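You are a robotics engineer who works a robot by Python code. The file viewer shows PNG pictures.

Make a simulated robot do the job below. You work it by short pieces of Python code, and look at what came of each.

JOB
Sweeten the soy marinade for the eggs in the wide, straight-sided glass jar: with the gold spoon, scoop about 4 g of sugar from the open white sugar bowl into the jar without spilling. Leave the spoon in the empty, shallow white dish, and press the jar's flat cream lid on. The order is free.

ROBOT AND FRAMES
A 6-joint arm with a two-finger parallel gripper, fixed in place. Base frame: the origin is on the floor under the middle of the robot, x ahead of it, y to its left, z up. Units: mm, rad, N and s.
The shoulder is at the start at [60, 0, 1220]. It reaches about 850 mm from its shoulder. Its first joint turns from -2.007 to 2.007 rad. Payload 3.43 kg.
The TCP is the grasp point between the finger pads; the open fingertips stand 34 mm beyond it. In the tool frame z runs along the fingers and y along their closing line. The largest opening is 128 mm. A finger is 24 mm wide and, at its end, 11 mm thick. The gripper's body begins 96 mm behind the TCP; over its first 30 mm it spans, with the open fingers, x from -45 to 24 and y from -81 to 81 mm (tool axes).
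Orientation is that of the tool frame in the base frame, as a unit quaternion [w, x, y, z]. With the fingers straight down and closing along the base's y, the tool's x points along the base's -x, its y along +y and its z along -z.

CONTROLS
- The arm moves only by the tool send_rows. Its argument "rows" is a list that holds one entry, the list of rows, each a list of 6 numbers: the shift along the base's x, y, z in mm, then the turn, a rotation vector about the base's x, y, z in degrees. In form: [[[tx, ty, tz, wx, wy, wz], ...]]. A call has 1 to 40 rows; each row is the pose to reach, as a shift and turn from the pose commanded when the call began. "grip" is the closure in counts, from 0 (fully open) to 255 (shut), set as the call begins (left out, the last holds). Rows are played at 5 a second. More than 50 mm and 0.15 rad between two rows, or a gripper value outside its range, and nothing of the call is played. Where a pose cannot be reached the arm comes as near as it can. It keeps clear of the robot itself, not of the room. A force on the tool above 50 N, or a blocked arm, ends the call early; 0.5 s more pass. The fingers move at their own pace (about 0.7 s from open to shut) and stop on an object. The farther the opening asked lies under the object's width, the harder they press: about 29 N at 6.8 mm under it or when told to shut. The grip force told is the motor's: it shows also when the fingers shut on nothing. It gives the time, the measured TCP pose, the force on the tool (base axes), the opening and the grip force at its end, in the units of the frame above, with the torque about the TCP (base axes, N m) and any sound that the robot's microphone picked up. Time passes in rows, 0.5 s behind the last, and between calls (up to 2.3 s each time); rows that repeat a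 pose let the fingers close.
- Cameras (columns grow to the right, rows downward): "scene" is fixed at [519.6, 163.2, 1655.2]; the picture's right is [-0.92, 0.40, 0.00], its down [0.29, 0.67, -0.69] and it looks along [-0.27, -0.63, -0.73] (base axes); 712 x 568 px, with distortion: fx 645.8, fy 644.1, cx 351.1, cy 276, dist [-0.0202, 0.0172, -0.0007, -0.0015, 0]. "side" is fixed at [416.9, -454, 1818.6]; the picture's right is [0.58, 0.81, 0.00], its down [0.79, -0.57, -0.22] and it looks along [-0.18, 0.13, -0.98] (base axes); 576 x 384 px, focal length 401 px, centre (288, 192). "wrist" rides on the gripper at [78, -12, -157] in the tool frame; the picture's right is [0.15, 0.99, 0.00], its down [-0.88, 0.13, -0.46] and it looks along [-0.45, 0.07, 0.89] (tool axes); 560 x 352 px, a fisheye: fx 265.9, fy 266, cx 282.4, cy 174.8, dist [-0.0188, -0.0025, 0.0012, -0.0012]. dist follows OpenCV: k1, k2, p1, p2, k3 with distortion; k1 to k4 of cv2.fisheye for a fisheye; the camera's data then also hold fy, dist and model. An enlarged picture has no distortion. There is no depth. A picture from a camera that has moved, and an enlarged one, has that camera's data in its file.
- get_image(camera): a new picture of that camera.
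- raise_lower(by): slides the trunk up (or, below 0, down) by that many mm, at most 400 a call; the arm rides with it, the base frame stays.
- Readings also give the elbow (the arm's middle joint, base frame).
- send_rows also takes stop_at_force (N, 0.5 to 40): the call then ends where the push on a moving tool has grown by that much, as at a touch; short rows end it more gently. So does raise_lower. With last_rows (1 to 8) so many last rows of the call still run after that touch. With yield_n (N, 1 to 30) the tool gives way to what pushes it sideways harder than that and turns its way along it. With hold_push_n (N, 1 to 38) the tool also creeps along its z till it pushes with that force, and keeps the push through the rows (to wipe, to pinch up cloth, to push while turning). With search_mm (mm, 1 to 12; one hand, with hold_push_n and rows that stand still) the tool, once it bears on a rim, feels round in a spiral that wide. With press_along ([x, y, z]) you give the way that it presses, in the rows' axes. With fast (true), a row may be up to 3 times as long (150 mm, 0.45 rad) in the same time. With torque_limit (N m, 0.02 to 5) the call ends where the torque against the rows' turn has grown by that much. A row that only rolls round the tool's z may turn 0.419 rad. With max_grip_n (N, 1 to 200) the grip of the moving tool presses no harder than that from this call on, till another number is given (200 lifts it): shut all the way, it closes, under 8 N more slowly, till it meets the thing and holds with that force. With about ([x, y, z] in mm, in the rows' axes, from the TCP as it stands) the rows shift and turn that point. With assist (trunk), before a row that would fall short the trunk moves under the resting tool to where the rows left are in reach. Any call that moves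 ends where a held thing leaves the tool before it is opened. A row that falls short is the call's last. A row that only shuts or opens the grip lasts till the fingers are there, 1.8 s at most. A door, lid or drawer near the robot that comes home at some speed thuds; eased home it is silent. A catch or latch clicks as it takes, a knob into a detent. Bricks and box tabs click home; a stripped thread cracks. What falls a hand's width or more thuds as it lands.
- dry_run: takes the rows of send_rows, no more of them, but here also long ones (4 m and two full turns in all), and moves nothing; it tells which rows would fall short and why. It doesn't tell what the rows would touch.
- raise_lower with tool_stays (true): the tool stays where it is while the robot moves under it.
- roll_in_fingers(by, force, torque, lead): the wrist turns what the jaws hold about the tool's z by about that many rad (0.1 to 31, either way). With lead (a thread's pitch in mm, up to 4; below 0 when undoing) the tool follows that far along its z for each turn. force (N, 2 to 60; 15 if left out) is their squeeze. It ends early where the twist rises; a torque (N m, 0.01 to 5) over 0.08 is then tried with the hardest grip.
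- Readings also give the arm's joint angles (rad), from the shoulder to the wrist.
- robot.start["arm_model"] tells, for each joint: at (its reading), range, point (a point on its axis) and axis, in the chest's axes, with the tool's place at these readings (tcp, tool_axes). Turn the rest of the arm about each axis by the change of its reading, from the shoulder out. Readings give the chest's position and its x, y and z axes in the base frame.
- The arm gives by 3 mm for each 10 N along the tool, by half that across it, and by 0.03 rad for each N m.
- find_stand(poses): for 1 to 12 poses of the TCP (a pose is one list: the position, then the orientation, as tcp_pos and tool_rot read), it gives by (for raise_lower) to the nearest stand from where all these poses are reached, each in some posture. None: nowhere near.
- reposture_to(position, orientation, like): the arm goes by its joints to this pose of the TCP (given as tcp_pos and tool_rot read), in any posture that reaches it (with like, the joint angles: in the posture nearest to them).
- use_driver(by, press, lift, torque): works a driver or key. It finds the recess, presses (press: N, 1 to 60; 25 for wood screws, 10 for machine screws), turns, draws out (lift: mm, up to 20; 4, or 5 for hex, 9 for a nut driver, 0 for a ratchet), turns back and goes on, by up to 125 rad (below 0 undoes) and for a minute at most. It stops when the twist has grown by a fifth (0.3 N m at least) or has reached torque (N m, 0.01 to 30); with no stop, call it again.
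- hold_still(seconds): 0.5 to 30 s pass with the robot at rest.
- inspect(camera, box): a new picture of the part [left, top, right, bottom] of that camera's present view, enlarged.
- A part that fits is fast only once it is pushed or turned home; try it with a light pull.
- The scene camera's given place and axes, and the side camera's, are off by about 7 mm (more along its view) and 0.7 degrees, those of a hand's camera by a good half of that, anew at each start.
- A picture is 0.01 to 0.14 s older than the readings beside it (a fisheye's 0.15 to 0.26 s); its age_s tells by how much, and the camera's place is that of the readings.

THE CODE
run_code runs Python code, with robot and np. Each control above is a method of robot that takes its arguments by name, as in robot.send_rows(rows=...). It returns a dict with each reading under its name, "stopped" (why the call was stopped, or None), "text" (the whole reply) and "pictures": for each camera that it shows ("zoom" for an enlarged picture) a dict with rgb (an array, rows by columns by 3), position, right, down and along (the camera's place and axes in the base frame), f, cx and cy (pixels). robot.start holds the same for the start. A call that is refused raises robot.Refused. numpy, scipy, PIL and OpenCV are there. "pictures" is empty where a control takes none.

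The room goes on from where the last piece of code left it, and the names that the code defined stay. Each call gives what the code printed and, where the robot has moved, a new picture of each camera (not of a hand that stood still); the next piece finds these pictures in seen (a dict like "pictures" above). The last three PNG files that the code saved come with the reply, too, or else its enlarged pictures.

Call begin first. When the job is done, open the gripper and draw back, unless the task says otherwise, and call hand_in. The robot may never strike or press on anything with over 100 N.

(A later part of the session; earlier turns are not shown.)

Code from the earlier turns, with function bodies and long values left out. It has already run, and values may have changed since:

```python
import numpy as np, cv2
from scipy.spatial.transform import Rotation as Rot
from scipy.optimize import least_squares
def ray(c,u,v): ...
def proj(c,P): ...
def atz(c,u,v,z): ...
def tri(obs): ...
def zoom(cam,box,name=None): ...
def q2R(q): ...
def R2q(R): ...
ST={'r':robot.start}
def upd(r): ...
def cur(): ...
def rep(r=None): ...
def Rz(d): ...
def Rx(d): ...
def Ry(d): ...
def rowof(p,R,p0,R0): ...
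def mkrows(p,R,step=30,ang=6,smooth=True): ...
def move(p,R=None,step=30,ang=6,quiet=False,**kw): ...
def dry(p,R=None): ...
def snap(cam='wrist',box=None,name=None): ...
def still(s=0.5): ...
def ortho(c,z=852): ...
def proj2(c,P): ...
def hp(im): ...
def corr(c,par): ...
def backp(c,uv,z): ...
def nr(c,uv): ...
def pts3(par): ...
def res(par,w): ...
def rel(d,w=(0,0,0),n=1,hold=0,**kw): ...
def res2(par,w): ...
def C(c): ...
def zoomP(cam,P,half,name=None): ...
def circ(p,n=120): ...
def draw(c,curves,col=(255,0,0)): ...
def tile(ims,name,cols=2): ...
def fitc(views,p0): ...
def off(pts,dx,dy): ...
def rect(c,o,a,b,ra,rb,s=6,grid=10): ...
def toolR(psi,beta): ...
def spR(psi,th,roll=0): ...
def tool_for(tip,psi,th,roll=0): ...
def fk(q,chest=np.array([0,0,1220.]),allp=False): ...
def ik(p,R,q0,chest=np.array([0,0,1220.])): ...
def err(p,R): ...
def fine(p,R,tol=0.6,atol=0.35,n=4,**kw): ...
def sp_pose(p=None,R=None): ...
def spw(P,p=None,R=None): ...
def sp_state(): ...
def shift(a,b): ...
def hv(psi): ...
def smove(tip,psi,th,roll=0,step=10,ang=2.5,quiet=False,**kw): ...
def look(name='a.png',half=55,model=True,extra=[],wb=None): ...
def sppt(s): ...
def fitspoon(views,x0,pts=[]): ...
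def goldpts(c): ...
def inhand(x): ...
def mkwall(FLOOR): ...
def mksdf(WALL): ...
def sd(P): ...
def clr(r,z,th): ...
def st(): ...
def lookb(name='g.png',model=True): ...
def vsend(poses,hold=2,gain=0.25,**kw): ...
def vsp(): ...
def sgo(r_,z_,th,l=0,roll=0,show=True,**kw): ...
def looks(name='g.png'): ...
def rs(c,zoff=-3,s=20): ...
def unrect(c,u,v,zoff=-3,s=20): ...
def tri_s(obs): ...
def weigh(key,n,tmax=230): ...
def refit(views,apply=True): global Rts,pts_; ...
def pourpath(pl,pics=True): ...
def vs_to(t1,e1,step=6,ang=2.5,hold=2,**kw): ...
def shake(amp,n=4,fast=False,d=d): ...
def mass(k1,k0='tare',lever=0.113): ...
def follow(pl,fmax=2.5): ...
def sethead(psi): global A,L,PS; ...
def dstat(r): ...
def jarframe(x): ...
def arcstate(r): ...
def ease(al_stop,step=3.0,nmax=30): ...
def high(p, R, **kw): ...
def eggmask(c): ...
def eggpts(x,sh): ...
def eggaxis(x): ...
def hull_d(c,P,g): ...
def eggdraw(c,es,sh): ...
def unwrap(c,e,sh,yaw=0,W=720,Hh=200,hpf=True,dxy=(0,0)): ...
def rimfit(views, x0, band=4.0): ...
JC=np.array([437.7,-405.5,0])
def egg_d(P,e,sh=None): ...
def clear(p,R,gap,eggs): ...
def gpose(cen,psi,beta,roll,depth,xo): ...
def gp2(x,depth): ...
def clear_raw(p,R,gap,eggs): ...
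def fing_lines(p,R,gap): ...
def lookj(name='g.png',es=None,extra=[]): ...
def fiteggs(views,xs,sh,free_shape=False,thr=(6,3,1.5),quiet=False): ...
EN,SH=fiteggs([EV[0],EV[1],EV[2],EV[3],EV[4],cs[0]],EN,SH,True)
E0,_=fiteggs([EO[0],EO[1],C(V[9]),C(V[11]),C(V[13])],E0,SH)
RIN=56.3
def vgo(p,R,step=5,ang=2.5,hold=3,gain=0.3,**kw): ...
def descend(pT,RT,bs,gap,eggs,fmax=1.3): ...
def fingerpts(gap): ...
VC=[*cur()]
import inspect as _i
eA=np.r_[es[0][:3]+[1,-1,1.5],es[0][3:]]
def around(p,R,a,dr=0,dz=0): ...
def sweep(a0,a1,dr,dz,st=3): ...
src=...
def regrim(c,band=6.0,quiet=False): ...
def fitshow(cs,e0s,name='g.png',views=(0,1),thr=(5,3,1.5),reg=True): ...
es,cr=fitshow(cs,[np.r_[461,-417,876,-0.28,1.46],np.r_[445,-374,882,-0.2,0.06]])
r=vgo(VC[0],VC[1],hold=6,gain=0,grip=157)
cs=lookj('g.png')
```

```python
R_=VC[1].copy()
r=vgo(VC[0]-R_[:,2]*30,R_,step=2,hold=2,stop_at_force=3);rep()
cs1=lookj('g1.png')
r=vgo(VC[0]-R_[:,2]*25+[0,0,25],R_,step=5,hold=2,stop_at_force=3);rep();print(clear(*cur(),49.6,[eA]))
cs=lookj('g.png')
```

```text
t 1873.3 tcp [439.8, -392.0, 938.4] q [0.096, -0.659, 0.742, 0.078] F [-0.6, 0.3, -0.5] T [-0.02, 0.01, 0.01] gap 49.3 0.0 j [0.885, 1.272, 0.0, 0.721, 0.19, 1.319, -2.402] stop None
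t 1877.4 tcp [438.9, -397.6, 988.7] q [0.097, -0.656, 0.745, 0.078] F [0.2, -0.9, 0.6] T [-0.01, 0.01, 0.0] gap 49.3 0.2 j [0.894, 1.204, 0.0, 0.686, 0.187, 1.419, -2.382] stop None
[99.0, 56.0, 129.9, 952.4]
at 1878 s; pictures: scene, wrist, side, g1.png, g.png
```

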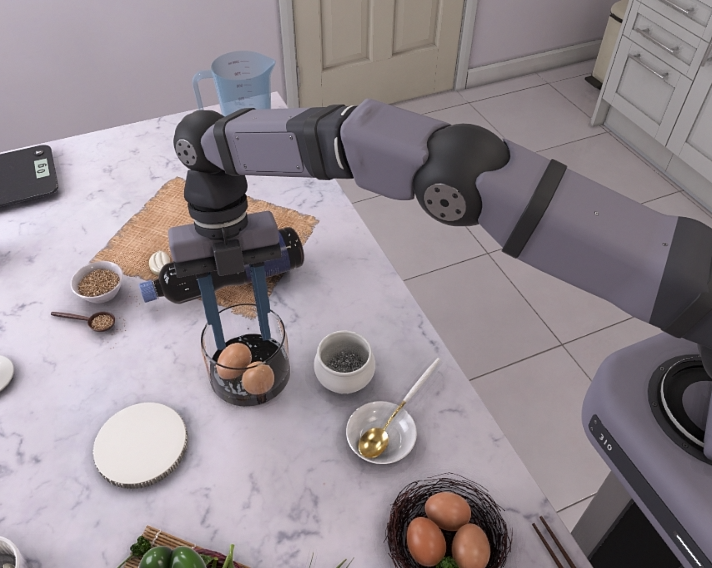

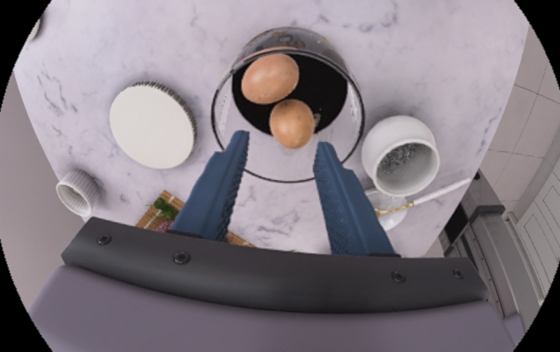

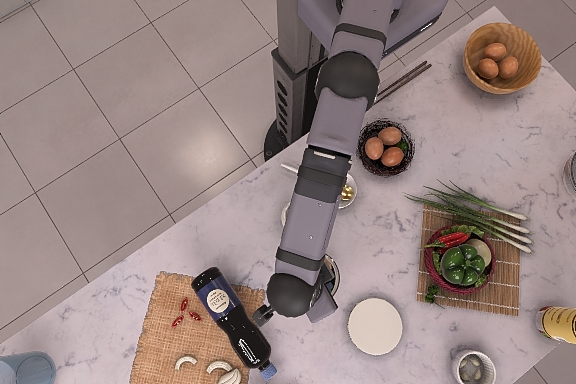

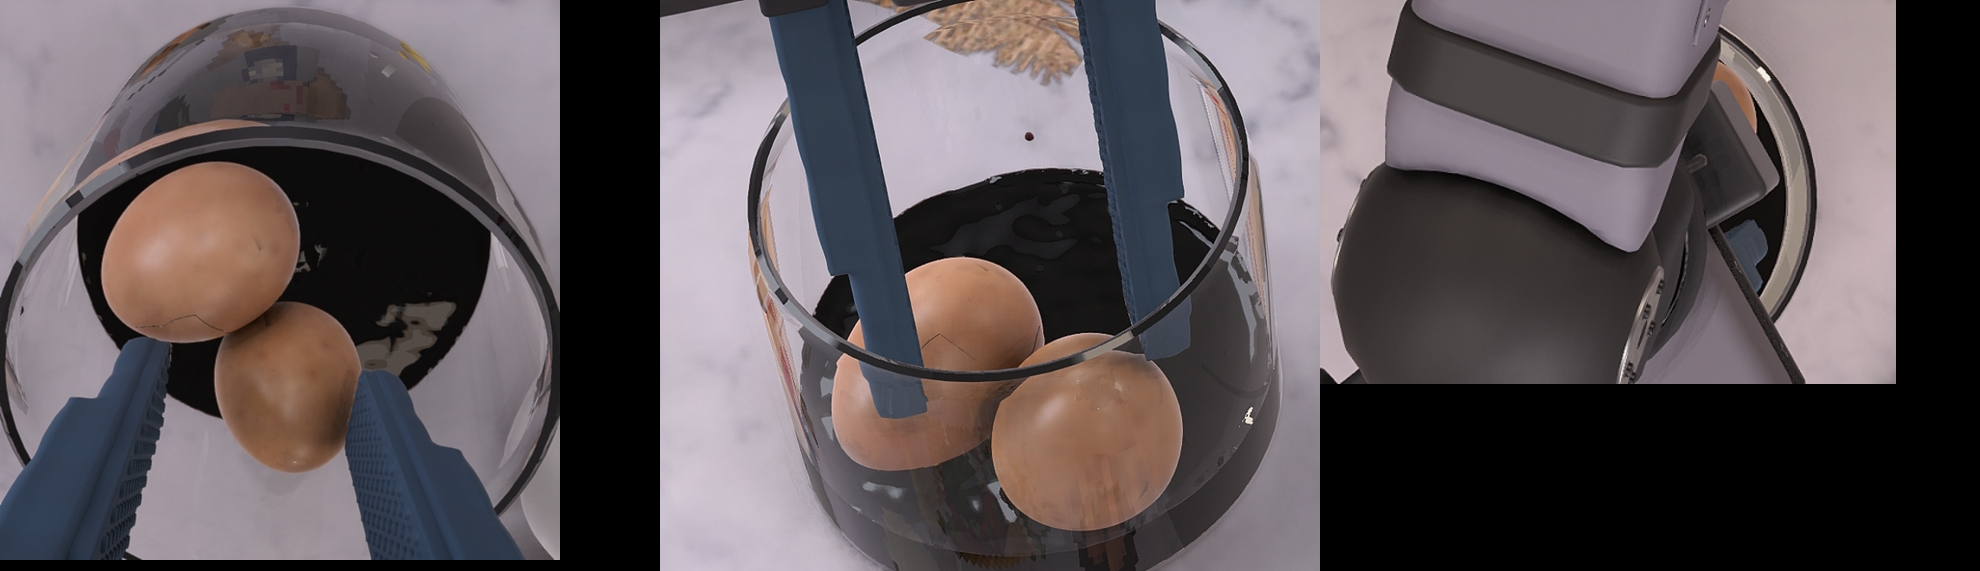

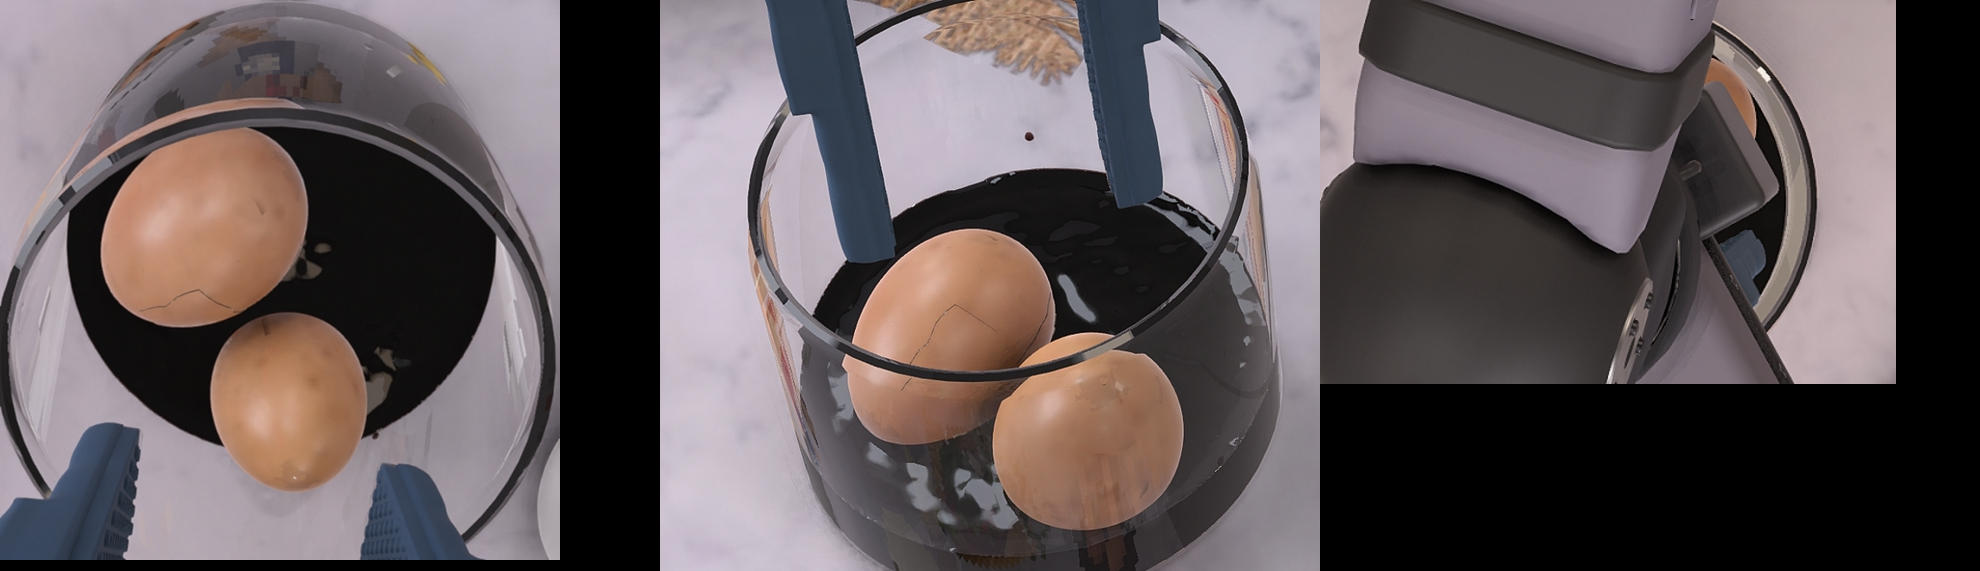

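```python
es,cr=fitshow(cs,[np.r_[458,-415,876,-0.9,1.2],np.r_[435,-372,883,-0.22,0.0]])
tile([unwrap(cr[0],es[1],SH),unwrap(cr[1],es[1],SH),unwrap(cr[0],es[0],SH),unwrap(cr[1],es[0],SH)],'h.png',2)
print(np.linalg.norm(es[1][:3]-E0[1][:3]))
```

```text
wrist rim offset [ 0.01  0.14 -0.17] 71 0.08387671822537612
centre [ 455.75 -416.43  875.45] axis [ 0.8   0.59 -0.08] tilt 94 az 36 bottom z 853.3 top 897.9
centre [ 432.92 -371.85  882.46] axis [-0.15  0.16  0.97] tilt 13 az 133 bottom z 853.2 top 911.6
shape [59.02 44.47  0.07] rms 0.3503413169943507 off [-0.71  0.29  0.01 -0.03]
rho 21.1 az -31  wallgap 11.2
rho 34.0 az 98  wallgap 0.1
44.49281999605973
at 1878 s; pictures: g.png, h.png
```

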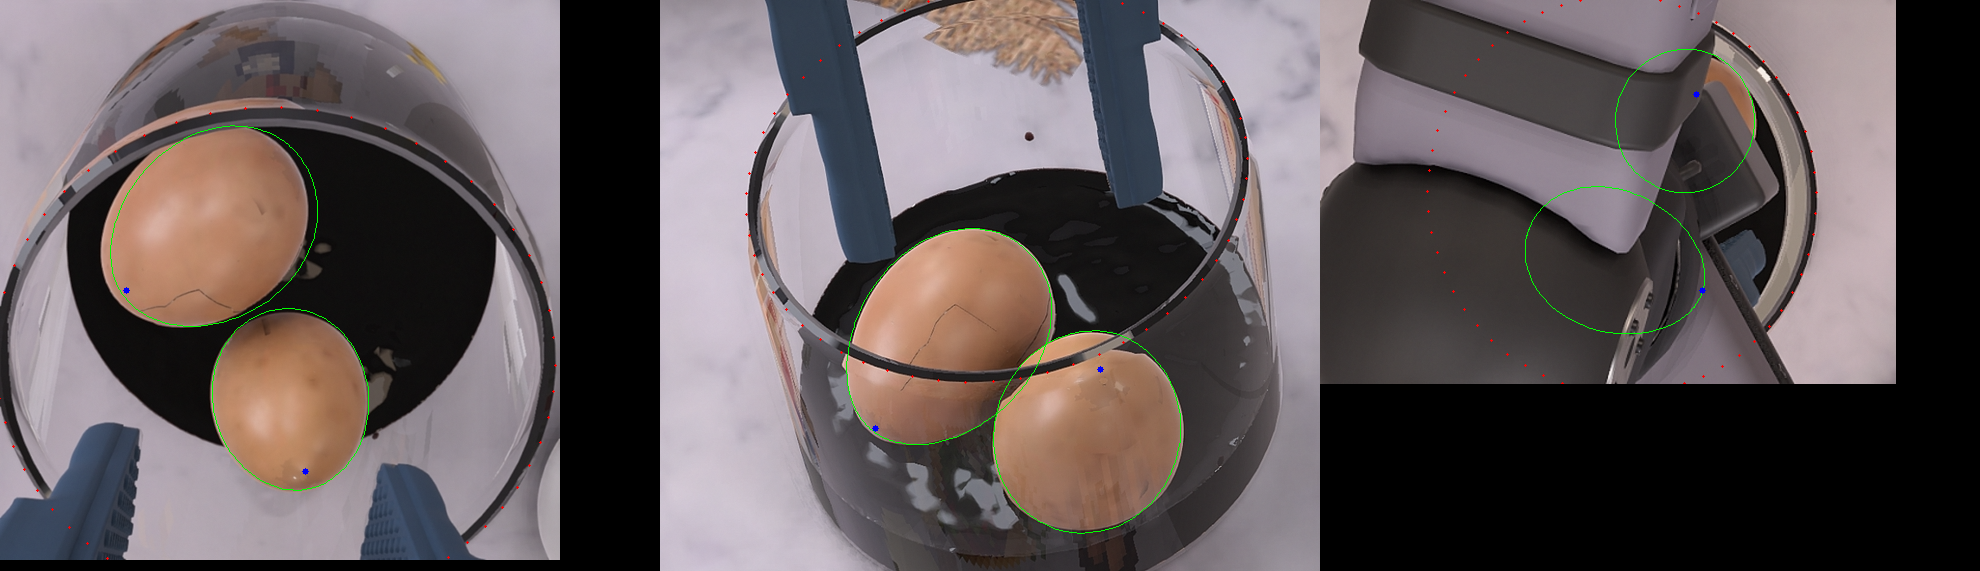

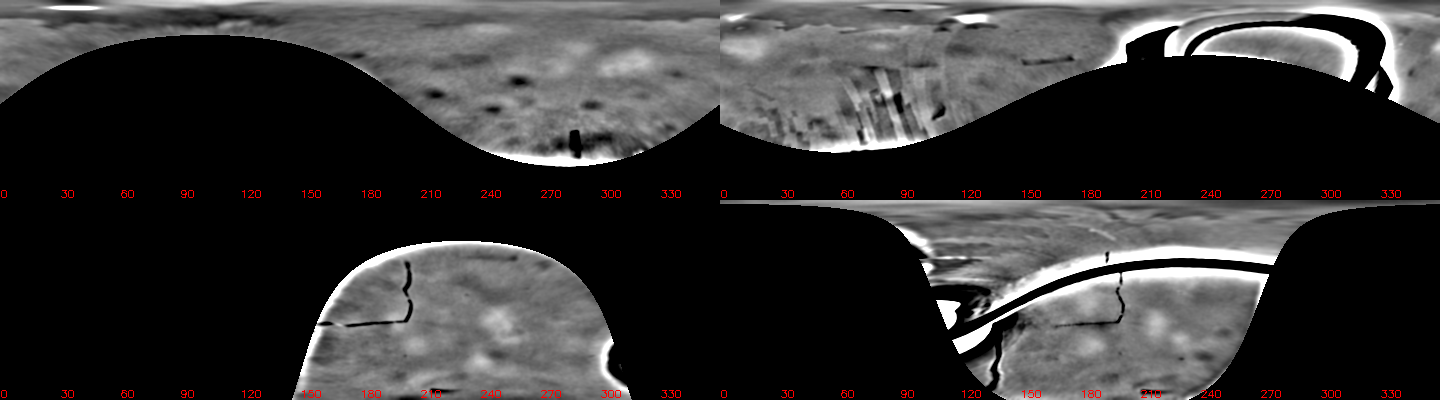

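```python
eA,eB=es[0].copy(),es[1].copy()
p,R=cur()
move(p+[0,0,35],R,quiet=True)
high(np.array([436,-408,1020.]),toolR(180,0));rep()
ims=[]
for k in range(8):
    still(4);c=zoomP('wrist',JC+[0,0,880],62);ims.append(cv2.resize(c['rgb'],(420,420)))
tile(ims,'h.png',4)
```

```text
t 1885.3 tcp [435.8, -409.6, 1019.7] q [-0.002, 0.001, 1.0, 0.001] F [0.8, 0.2, -0.1] T [0.02, -0.01, 0.01] gap 49.3 0.1 j [0.827, 0.969, 0.0, 1.012, -0.002, 1.164, -0.824] stop None
at 1921 s; pictures: scene, wrist, side, h.png
```

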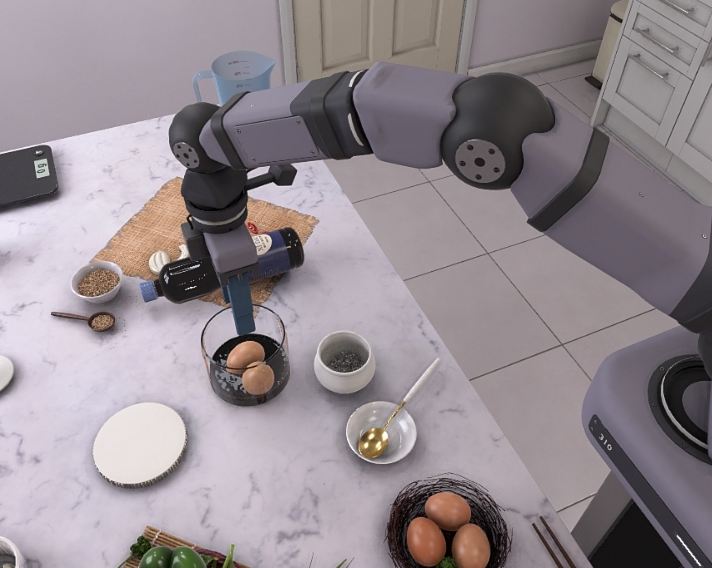

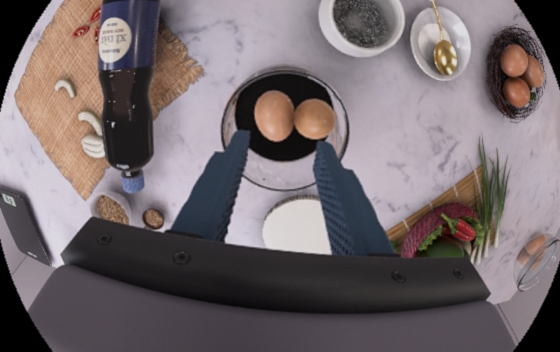

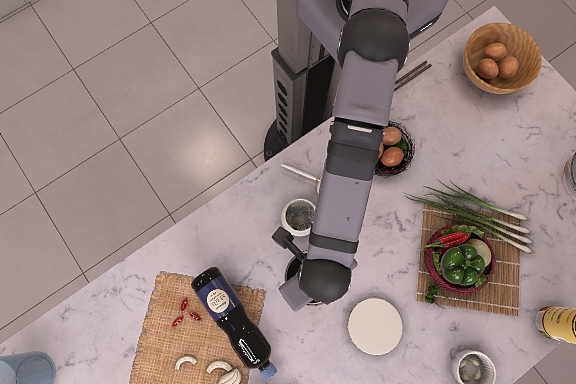

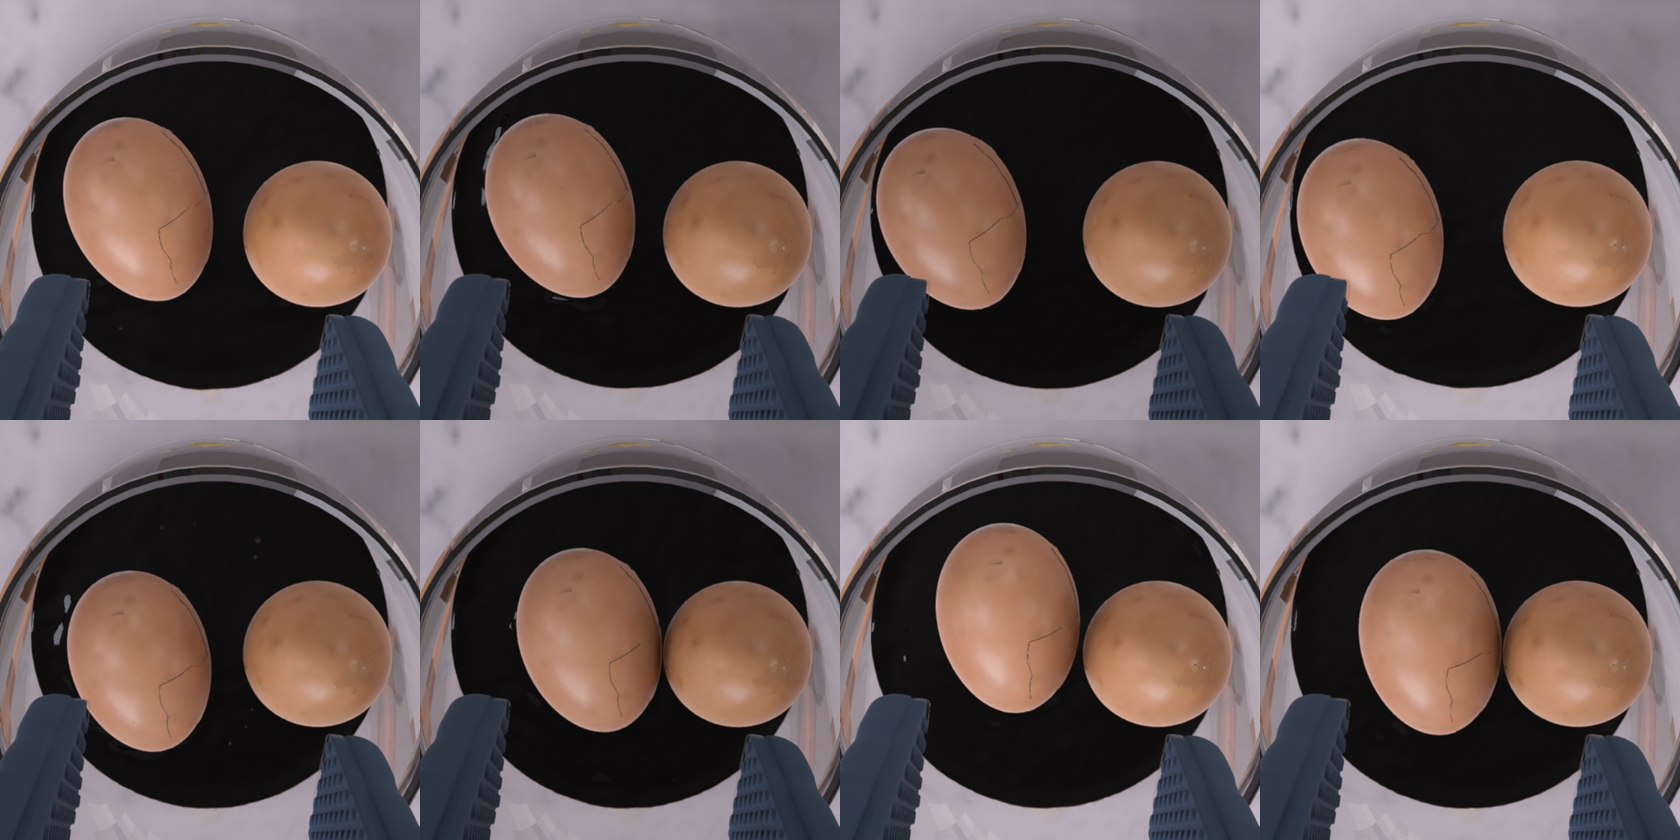

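```python
import time
def lyA(x,y,az,tilt=88): return np.r_[x,y,876.4,np.radians(tilt)*hv(az+90)[:2]]
tq,pq=np.meshgrid(np.cos(np.linspace(0,np.pi,19)),np.linspace(0,2*np.pi,24,endpoint=False))
def eggq(x):
    Ln,D,k=SH;r=D/2*np.sqrt(1-tq**2)*(1-k*tq)
    return np.array(x[:3])+np.stack([r*np.cos(pq),r*np.sin(pq),Ln/2*tq],-1).reshape(-1,3)@Rot.from_rotvec([x[3],x[4],0]).as_matrix().T
def trackA(a0,cams=('wrist','scene'),show=None,reg=True):
    cs=[zoomP(k,JC+[0,0,890],66) for k in cams]
    cs=[regrim(c,quiet=True) if c['cam']=='wrist' and reg else c for c in cs]
    gs=[]
    for c in cs:
        g=eggmask(c)[::8];gs.append(g[np.abs(hull_d(c,eggq(eB),g))>1.5])
    def f(x): return np.concatenate([hull_d(c,eggq(lyA(*x)),g) for c,g in zip(cs,gs)])
    x=np.array(a0,float)
    for fs in (2.0,0.5):
        s=least_squares(f,x,loss='cauchy',f_scale=fs,x_scale=[1,1,3],max_nfev=15);x=s.x
    if show: tile([eggdraw(c,[lyA(*x),eB],SH)[:,:660] for c in cs],show,2)
    return x,np.mean(np.abs(s.fun)<1)
t0=time.time();aA,q=trackA([437,-418,10],show='g.png');print(aA,q,time.time()-t0)
from scipy.optimize import minimize
def strad(a,psi,beta,roll,gap,zt=877.5,xo=0):
    R=toolR(psi,beta)@Rx(roll);cen=np.array([a[0],a[1],zt])-hv(a[2])*1.0
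    return cen-R@np.array([xo,0,34]),R
for a in ([438,-418,10],[440,-424,15]):
  for psi in (215,225,235,245,255,278):
    best=None
    for gap in (58,62):
      for beta in (0,6,12,18):
        for roll in (-4,0,4):
          for xo in (-6,0,6):
            cl=clear(*strad(a,psi,beta,roll,gap,xo=xo),gap,[lyA(*a),eB]);sc=min(cl[:3])
            if best is None or sc>best[0]: best=(sc,gap,beta,roll,xo,cl)
    print(a,psi,best)
```

```text
[ 450.54 -414.27   14.2 ] 0.5211267605633803 35.752426862716675
[438, -418, 10] 215 (-5.0, 58, 0, 4, -6, [-4.3, 5.1, -5.0, 56.5, 874.7])
[438, -418, 10] 225 (-0.3, 58, 12, 4, -6, [0.2, 4.1, -0.3, 45.7, 873.5])
[438, -418, 10] 235 (2.4, 58, 18, 4, -6, [2.4, 2.7, 4.0, 38.4, 873.0])
[438, -418, 10] 245 (2.9, 62, 12, 4, 0, [2.9, 3.2, 5.6, 44.5, 872.1])
[438, -418, 10] 255 (2.0, 62, 6, 4, 6, [2.4, 2.0, 7.3, 50.5, 872.7])
[438, -418, 10] 278 (0.6, 62, 6, -4, 0, [1.1, 0.6, 21.7, 51.1, 873.3])
[440, -424, 15] 215 (-6.0, 58, 18, 4, -6, [-6.0, 5.6, -5.2, 38.4, 873.0])
[440, -424, 15] 225 (-4.5, 58, 12, 4, 0, [-4.5, 4.6, -3.2, 44.5, 872.3])
[440, -424, 15] 235 (-1.9, 58, 18, 4, 0, [-1.9, 3.4, 1.6, 36.6, 871.1])
[440, -424, 15] 245 (0.8, 58, 12, 4, 6, [0.8, 2.0, 2.8, 43.2, 871.0])
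[440, -424, 15] 255 (1.5, 62, 12, 4, 6, [1.5, 2.5, 9.4, 43.2, 870.9])
[440, -424, 15] 278 (0.8, 62, 6, 0, 6, [1.2, 0.8, 22.4, 56.5, 875.6])
at 1924 s; pictures: g.png
```

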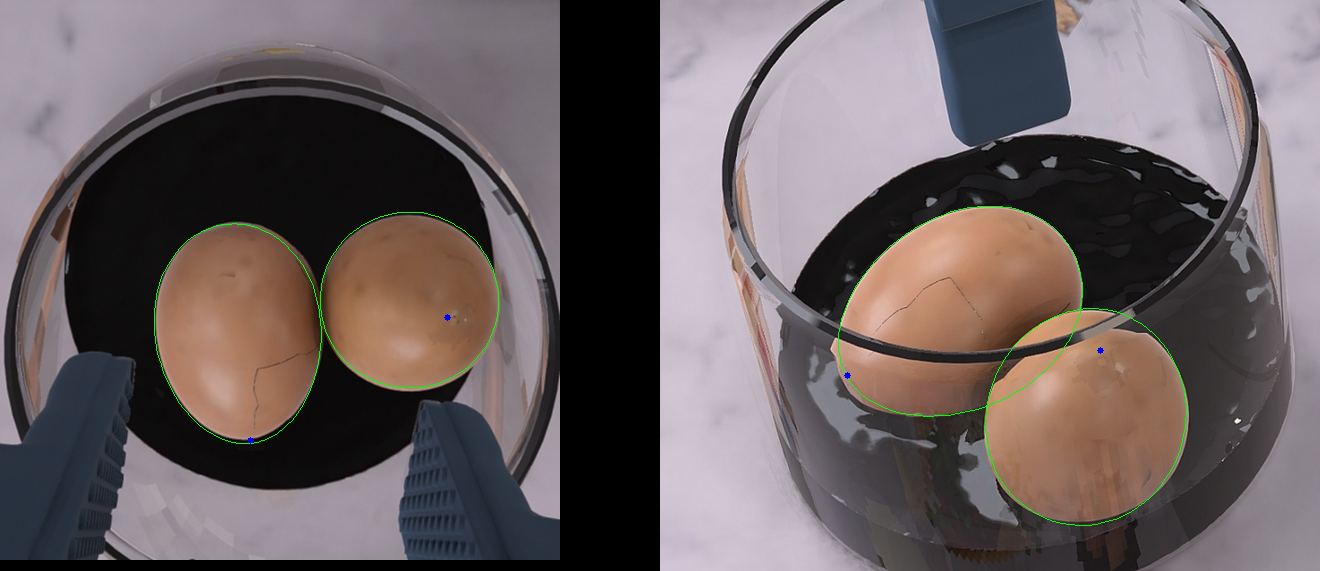

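```python
t1=still(0.5)['time'];time.sleep(3);t2=still(0.5)['time'];t3=still(0.5)['time'];print(t2-t1,t3-t2)
def fpts(gap,sh=17.5):
    P=[]
    for sg in (-1,1):
        for z in (34,30,26,21,16,10,4,-2,-8.4,-8.6,-20,-32,-44,-56,-68,-80,-94):
            th=11 if z>-8.5 else sh
            for x in (-12,-6,0,6,12):
                for y in (0,th): P.append([x,sg*(gap/2+y),z])
    return np.array(P)
def egg_f(P,e):
    Q=(P-e[:3])@Rot.from_rotvec([e[3],e[4],0]).as_matrix();t_=Q[:,2]/29.5;b=22.25*(1-0.07*np.clip(t_,-1,1));r=np.hypot(Q[:,0],Q[:,1])/b
    k0=np.sqrt(r*r+t_*t_);k1=np.sqrt((r/b)**2+(t_/29.5)**2)
    return k0*(k0-1)/k1
def clr(p,R,gap,eggs):
    P=p+fpts(gap)@R.T
    # exact rim crossing of the shoulder edges
    ex=[]
    for sg in (-1,1):
        for x in (-12,12):
            for th,z0,z1 in ((17.5,-94,-8.5),(11,-8.5,34)):
                a=p+R@np.array([x,sg*(gap/2+th),0]);z=(946-a[2])/R[2,2]
                if z0<z<z1: ex.append(a+R[:,2]*z)
    Pw=P[P[:,2]<946]
    if ex: Pw=np.vstack([Pw,ex])
    w=RIN-np.hypot(*(Pw-JC)[:,:2].T).max() if len(Pw) else 99
    return np.array([w]+[egg_f(P,e).min() for e in eggs])
def fpose(x,zt=878): # x=[psi,beta,roll,tipx,tipy,gap]
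    R=toolR(x[0],x[1])@Rx(x[2]);return np.array([x[3],x[4],zt])-R[:,2]*34,R
def planS(a,x0,zt=878,wt=np.array([0,0,1.0]),pen=None):
    eg=[lyA(*a),eB]
    def f(x):
        p,R=fpose(x,zt);c=np.min([clr(p-R[:,2]*b,R,x[5],eg) for b in (0,10)],0)+np.array([wt[0],wt[2],wt[1]])
        return np.log(np.exp(-c/0.5).sum())*0.5+0.002*x[2]**2+(pen(x) if pen else 0)
    s=minimize(f,x0,method='Nelder-Mead',options=dict(initial_simplex=np.array([x0]+[np.array(x0)+np.eye(6)[i]*[8,6,3,3,3,3][i] for i in range(6)]),maxfev=500,xatol=0.2,fatol=0.02))
    p,R=fpose(s.x,zt);return s.x,clr(p,R,s.x[5],eg)
for a in ([438,-418,10],[440,-424,15],[450,-414,14],[430,-417,5]):
    t0=time.time();print(a,*planS(a,[248,12,3,a[0],a[1],61]),time.time()-t0)
```

```text
3.0 0.599999999999909
[438, -418, 10] [ 246.28   10.34    4.81  437.67 -417.53   62.38] [4.45 3.67 5.97] 0.1701035499572754
[440, -424, 15] [ 254.16    6.62    6.45  442.1  -414.11   62.13] [4.46 3.56 5.77] 0.31432199478149414
[450, -414, 14] [ 264.45    2.31   13.38  449.54 -409.86   59.23] [2.51 1.31 3.87] 0.32963061332702637
[430, -417, 5] [ 243.06   10.89   -1.53  431.56 -413.56   62.86] [4.91 4.05 5.54] 0.23854970932006836
at 1930 s; pictures: scene, wrist, side
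```

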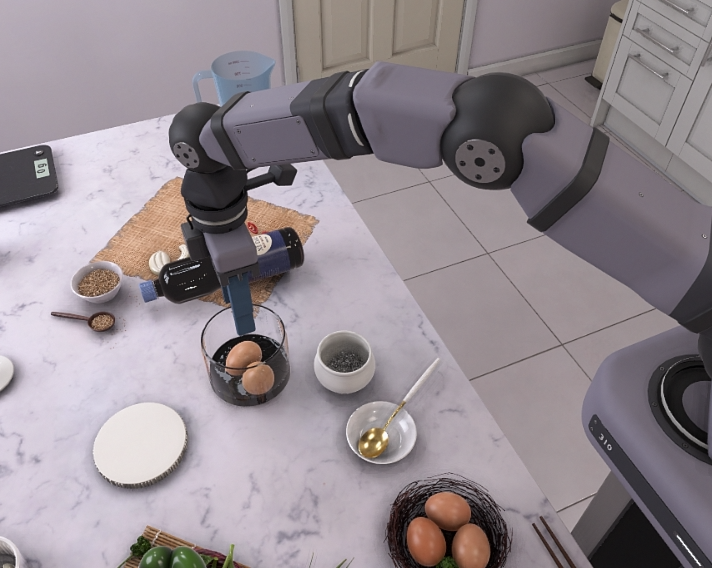

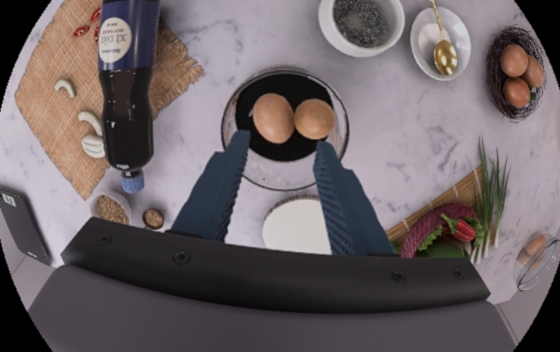

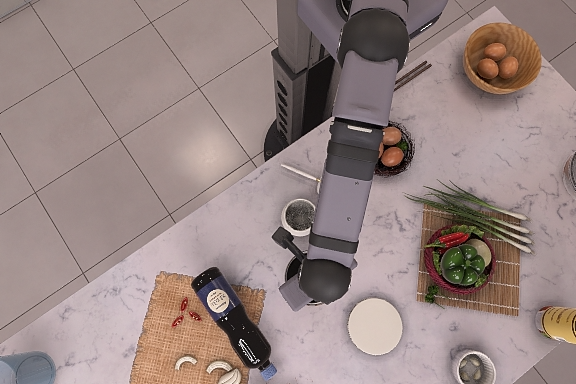

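```python
xS,c_=planS([438,-418,10],[66,-10,-5,438,-417,62]);print(xS,c_)
pS,RS=fpose(xS)
ph=pS-RS[:,2]*28
print('hover',ph,clr(ph,RS,62,[lyA(438,-418,10),eB]))
# entry: tip centre over the jar's middle
def tipat(x,y,z,R): return np.array([x,y,z])-R[:,2]*34
pe=tipat(JC[0],JC[1]-2,957,RS)
for t in np.linspace(0,1,6): print(t,clr(pe+(ph-pe)*t,RS,62,[lyA(438,-418,10),eB]))
high(tipat(JC[0],JC[1]-2,990,RS),RS,grip=131);rep()
VC=[*cur()]
r=vgo(pe,RS,step=5,hold=3,stop_at_force=3);rep()
aA,q=trackA([442,-416,14],show='g.png');print(aA,q)
```

```text
[  67.09   -9.29   -4.78  438.02 -416.8    62.32] [4.56 3.57 5.85]
hover [ 437.14 -405.59  938.97] [ 4.72 17.55  8.44]
0.0 [99.   62.17 44.08]
0.2 [12.84 52.58 35.18]
0.4 [10.61 43.22 26.87]
0.6000000000000001 [10.05 34.15 19.45]
0.8 [ 9.49 25.49 13.28]
1.0 [ 4.72 17.55  8.44]
t 1937.9 tcp [439.0, -400.6, 1023.6] q [0.082, 0.827, 0.554, -0.046] F [-0.8, -0.1, -0.3] T [0.01, 0.0, -0.03] gap 62.5 0.1 j [0.759, 0.808, 0.0, 1.318, -0.162, 0.885, 1.297] stop None
t 1940.2 tcp [436.1, -401.1, 990.8] q [0.079, 0.829, 0.553, -0.044] F [-0.7, -0.1, 0.0] T [-0.02, 0.03, 0.0] gap 62.5 0.0 j [0.763, 0.866, 0.0, 1.33, -0.164, 0.817, 1.306] stop None
[ 426.14 -425.68   30.71] 0.532319391634981
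at 1941 s; pictures: scene, wrist, side, g.png
```

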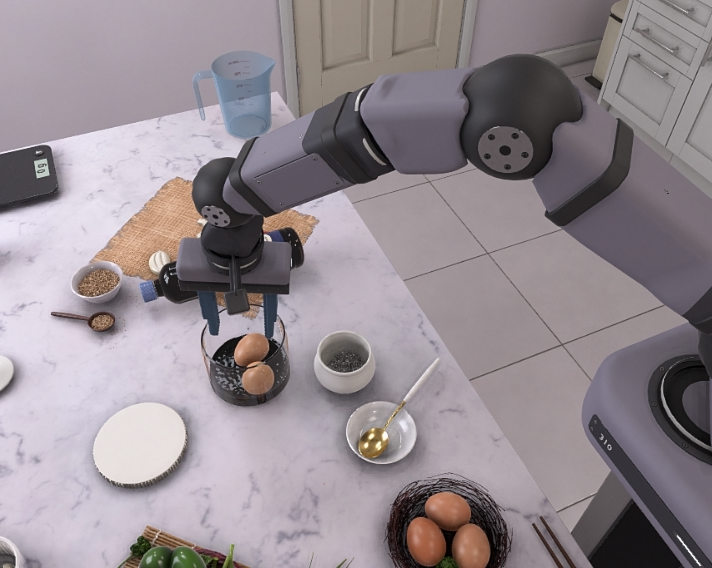

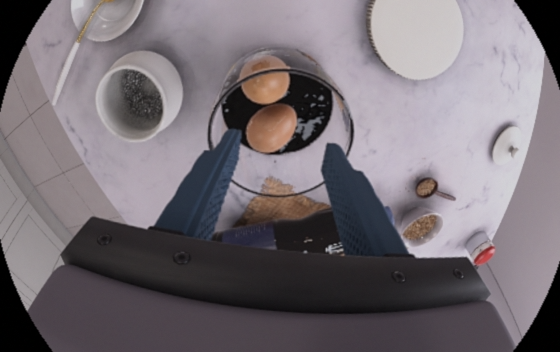

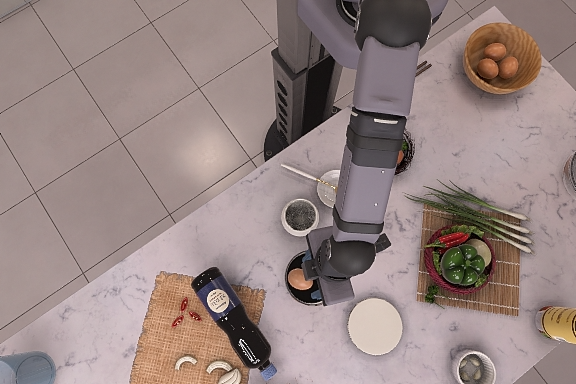

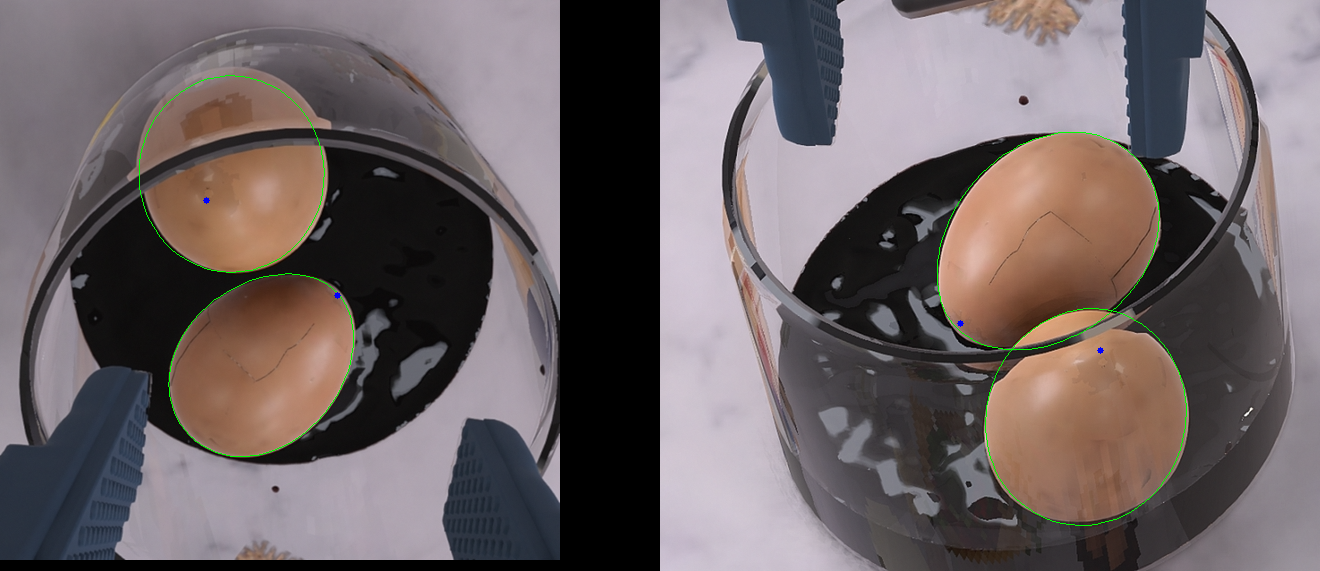

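```python
def pathclr(p1,R1,gap,eggs,n=8):
    p0,R0=cur();rv=Rot.from_matrix(R1@R0.T).as_rotvec()
    return np.min([clr(p0+(p1-p0)*t,Rot.from_rotvec(rv*t).as_matrix()@R0,gap,eggs) for t in np.linspace(0,1,n)],0)
gp=62.5
xS,c_=planS(aA,[70,-10,0,aA[0],aA[1],gp],pen=lambda x:2*abs(x[5]-gp)+0.001*(x[0]-70)**2);print(xS,c_)
pS,RS=fpose(xS);ph=pS-RS[:,2]*26
pc=pathclr(ph,RS,gp,[lyA(*aA),eB]);print('to hover',pc)
assert pc[0]>3 and pc[2]>3
r=vgo(ph,RS,step=5,hold=2,stop_at_force=2.5);rep()
if not r['stopped']:
  for k in range(3):
    aA,q=trackA(aA,cams=('wrist',),reg=False);eg=[lyA(*aA),eB]
    x2,c_=planS(aA,xS,pen=lambda x:2*abs(x[5]-gp)+0.003*(x[0]-xS[0])**2);print(aA,q,x2,c_)
    if c_[0]>2.8 and c_[2]>3 and c_[1]>1.5:
        xS=x2;pS,RS=fpose(xS);ph=pS-RS[:,2]*22
        p0,R0=VC;rv=Rot.from_matrix(RS@R0.T).as_rotvec();n=int(max(1,np.ceil(np.linalg.norm(ph-p0)/5),np.ceil(np.degrees(np.linalg.norm(rv))/3)))
        poses=[(p0+(ph-p0)*i/n,Rot.from_rotvec(rv*i/n).as_matrix()@R0) for i in range(1,n+1)]+[(pS-RS[:,2]*b,RS) for b in (17,12,8,4,0)]
        pc=np.min([clr(p_,R_,gp,eg) for p_,R_ in poses],0);print('path',pc)
        if pc[0]>2.5 and pc[2]>2.5:
            r=vsend(poses,3,0.3,stop_at_force=2.5);rep();print(r.get('mean force'));break
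    still(2)
aA,q=trackA(aA,show='g.png');print(aA,q,clr(*cur(),gp,[lyA(*aA),eB]))
```

```text
[  62.    -13.13    0.13  431.44 -416.98   62.5 ] [5.23 6.26 6.62]
to hover [ 5.23 19.63  7.8 ]
t 1946.1 tcp [437.0, -405.1, 935.6] q [0.055, 0.852, 0.512, -0.099] F [-0.6, -0.7, 0.3] T [-0.02, 0.0, 0.01] gap 62.5 0.0 j [0.723, 1.056, 0.0, 1.162, -0.286, 0.899, 1.513] stop None
[ 422.33 -401.52   82.01] 0.10344827586206896 [  62.58   -9.92    7.84  427.16 -406.5    62.49] [2.92 2.25 5.34]
path [2.91 2.25 5.33]
t 1949.7 tcp [432.7, -404.8, 910.4] q [-0.014, 0.854, 0.509, -0.107] F [0.0, 1.0, 0.5] T [-0.01, 0.04, -0.02] gap 62.5 0.0 j [0.737, 1.237, 0.0, 0.878, -0.218, 1.126, 1.433] stop None
[0.02, 0.21, -0.18]
[ 427.82 -402.36   80.32] 0.0842911877394636 [1.95 7.89 6.52]
at 1950 s; pictures: scene, wrist, side, g.png
```

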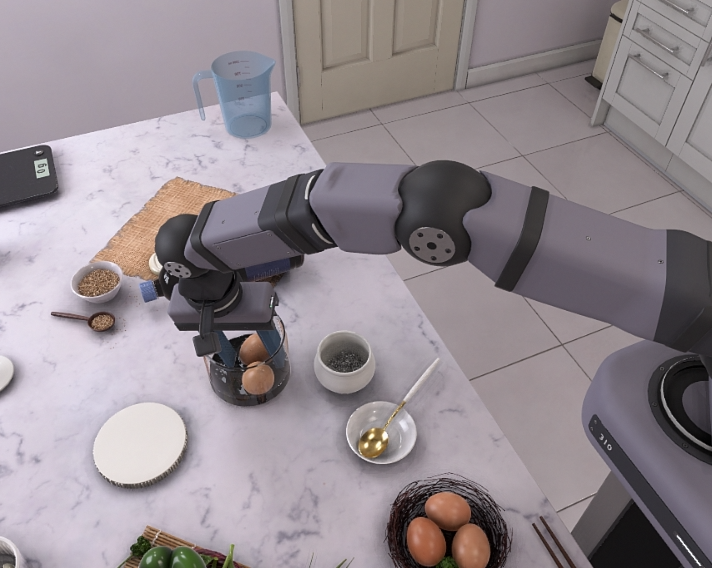

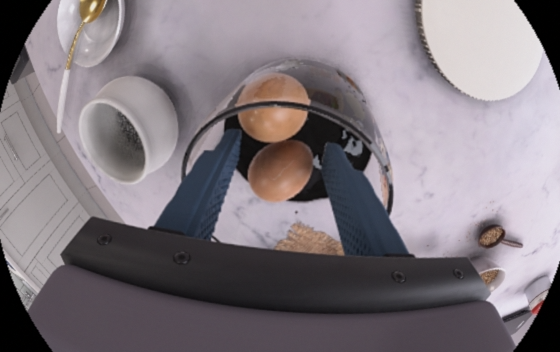

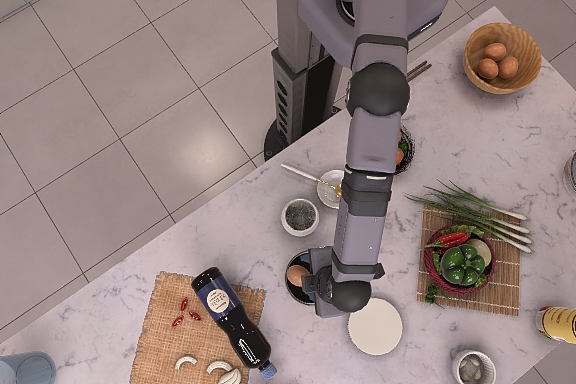

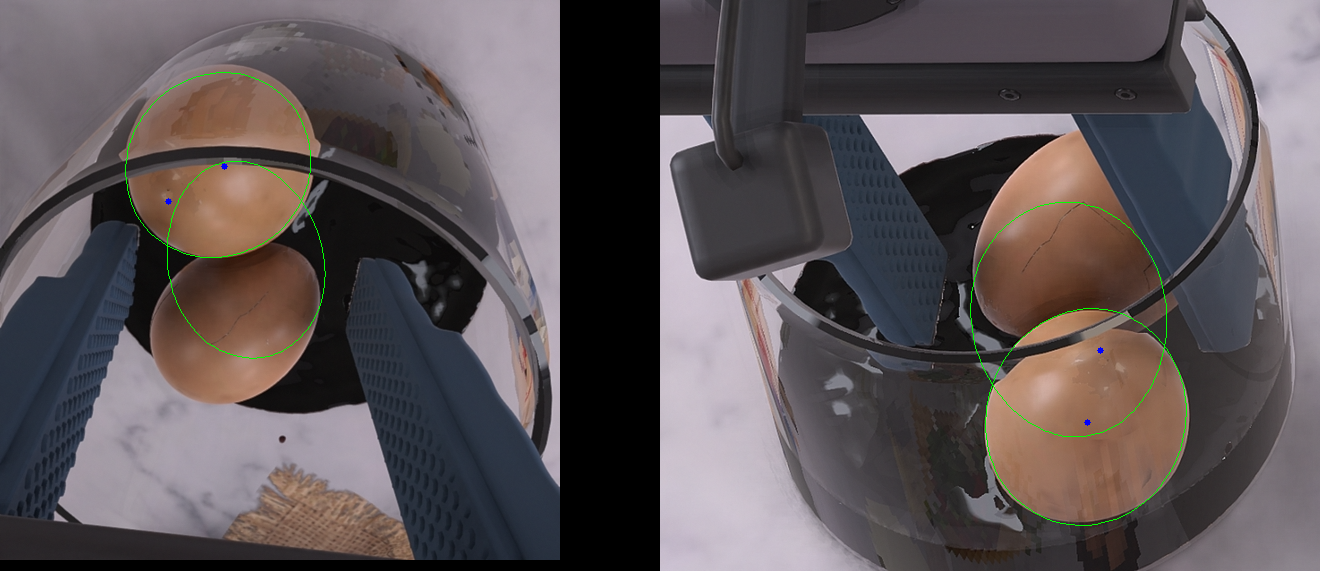

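```python
def fitA(cs,a0,show=None,multi=True):
    gs=[]
    for c in cs:
        g=eggmask(c)[::7];g=g[hull_d(c,eggq(eB),g)>4.0];gs.append(g)
    def f(x): return np.concatenate([hull_d(c,eggq(lyA(*x)),g) for c,g in zip(cs,gs) if len(g)])
    best=None
    for st in ([a0]+([np.array(a0)+d for d in ([10,0,0],[-10,0,0],[0,10,0],[0,-10,0])] if multi else [])):
        x=np.array(st,float)
        for fs in (2.0,0.5):
            s=least_squares(f,x,loss='cauchy',f_scale=fs,x_scale=[1,1,3],max_nfev=12);x=s.x
        q=np.mean(np.abs(s.fun)<1)
        if best is None or q>best[1]: best=(x,q)
        if q>0.55: break
    if show: tile([eggdraw(c,[lyA(*best[0]),eB],SH)[:,:660] for c in cs],show,2)
    return best
def trackA(a0,cams=('wrist','scene'),show=None,reg=True):
    cs=[zoomP(k,JC+[0,0,890],66) for k in cams]
    cs=[regrim(c,quiet=True) if c['cam']=='wrist' and reg else c for c in cs];ST['cs']=cs
    return fitA(cs,a0,show)
aA,q=trackA([424,-425,28],show='g.png');print(aA,q,clr(*cur(),gp,[lyA(*aA),eB]))
p,R=cur();print('A in tool',(lyA(*aA)[:3]-p)@R)
```

```text
[ 423.   -424.03   29.67] 0.3877551020408163 [1.95 2.36 6.52]
A in tool [-15.5    5.37  36.75]
at 1953 s; pictures: g.png
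```

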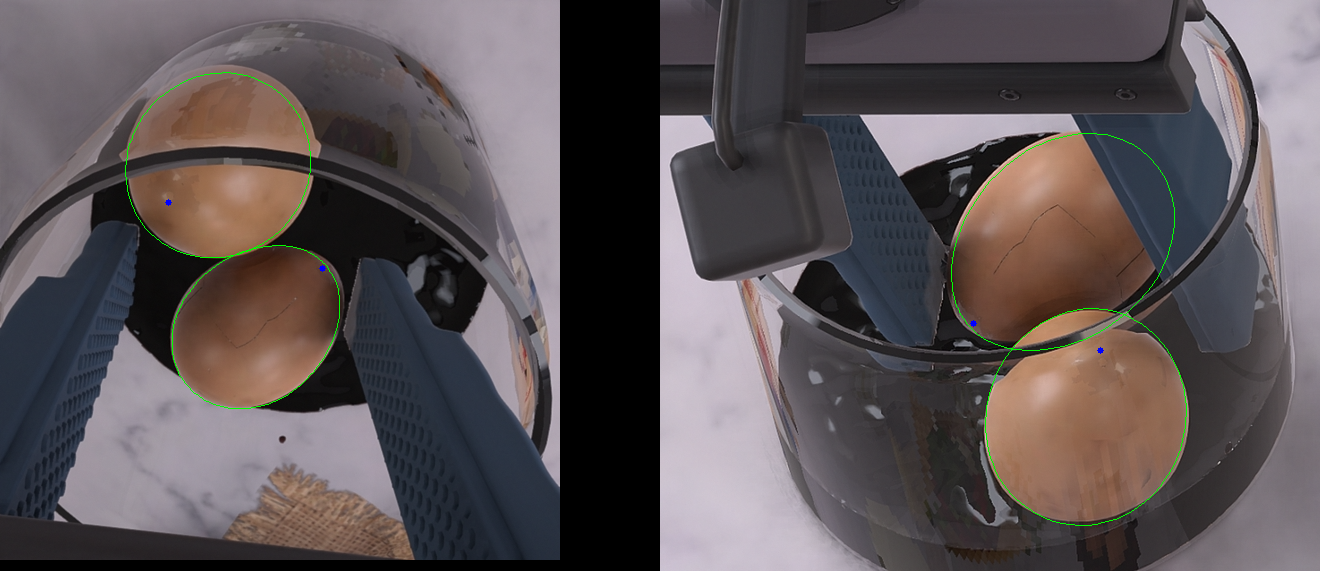

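```python
def xoffA(x,a,zt=877):
    p,R=fpose(x,zt);return ((np.array([a[0],a[1],876.4])-p)@R)[0]
for g_ in (54,56,58):
    x2,c_=planS(aA,[52,-15,3,425,-421,g_],zt=876,pen=lambda x:2*abs(x[5]-g_)+0.05*xoffA(x,aA)**2);print(x2,c_,xoffA(x2,aA),pathclr(*fpose(x2,876),g_,[lyA(*aA),eB]))
```

```text
[  50.4   -18.66    0.83  423.3  -422.66   54.  ] [5.46 3.82 6.48] -0.9856731295620419 [ 5.46 -1.94  3.94]
[  53.62  -16.64    3.41  424.79 -420.68   56.  ] [5.62 4.62 6.49] -3.4253505910934083 [ 4.94 -0.92  4.5 ]
[  53.54  -17.59    2.29  425.26 -421.07   58.  ] [5.2  5.01 6.24] -3.362946079489195 [4.02 0.09 5.1 ]
at 1953 s; pictures: none, as the robot has not moved
```

```python
gp=56
r=vgo(VC[0],VC[1],hold=2,gain=0,grip=144);print(r['finger_gap'])
aA,q=trackA(aA,cams=('wrist',));eg=[lyA(*aA),eB]
xS,c_=planS(aA,[53,-16,3,425,-421,gp],zt=876,pen=lambda x:2*abs(x[5]-gp)+0.05*xoffA(x,aA)**2+0.003*(x[0]-55)**2);pS,RS=fpose(xS,876);pc=pathclr(pS,RS,gp,eg)
print(aA,q,xS,c_,pc)
if q>0.3 and pc[0]>2.5 and pc[2]>2.5:
    r=vgo(pS,RS,step=3,ang=2,hold=2,stop_at_force=2.5);rep();print(r.get('mean force'))
aA,q=trackA(aA,show='g.png');print(aA,q,clr(*cur(),gp,[lyA(*aA),eB]))
p,R=cur();print('A in tool',(lyA(*aA)[:3]-p)@R)
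```

```text
56.8
[ 420.15 -422.16   37.72] 0.43333333333333335 [  49.21  -12.77    3.04  423.35 -419.44   56.  ] [5.03 4.54 5.83] [4.8  3.28 4.5 ]
t 1960.7 tcp [428.7, -414.0, 910.6] q [0.019, 0.904, 0.412, -0.11] F [-0.1, -0.4, 0.5] T [-0.04, -0.01, -0.02] gap 55.8 0.1 j [0.745, 1.218, 0.0, 0.927, -0.253, 1.063, 1.67] stop None
[-0.29, 0.01, -0.53]
[ 416.47 -420.86   34.91] 0.41916167664670656 [4.04 2.41 6.18]
A in tool [-5.52 -2.72 36.45]
at 1961 s; pictures: scene, wrist, side, g.png
```

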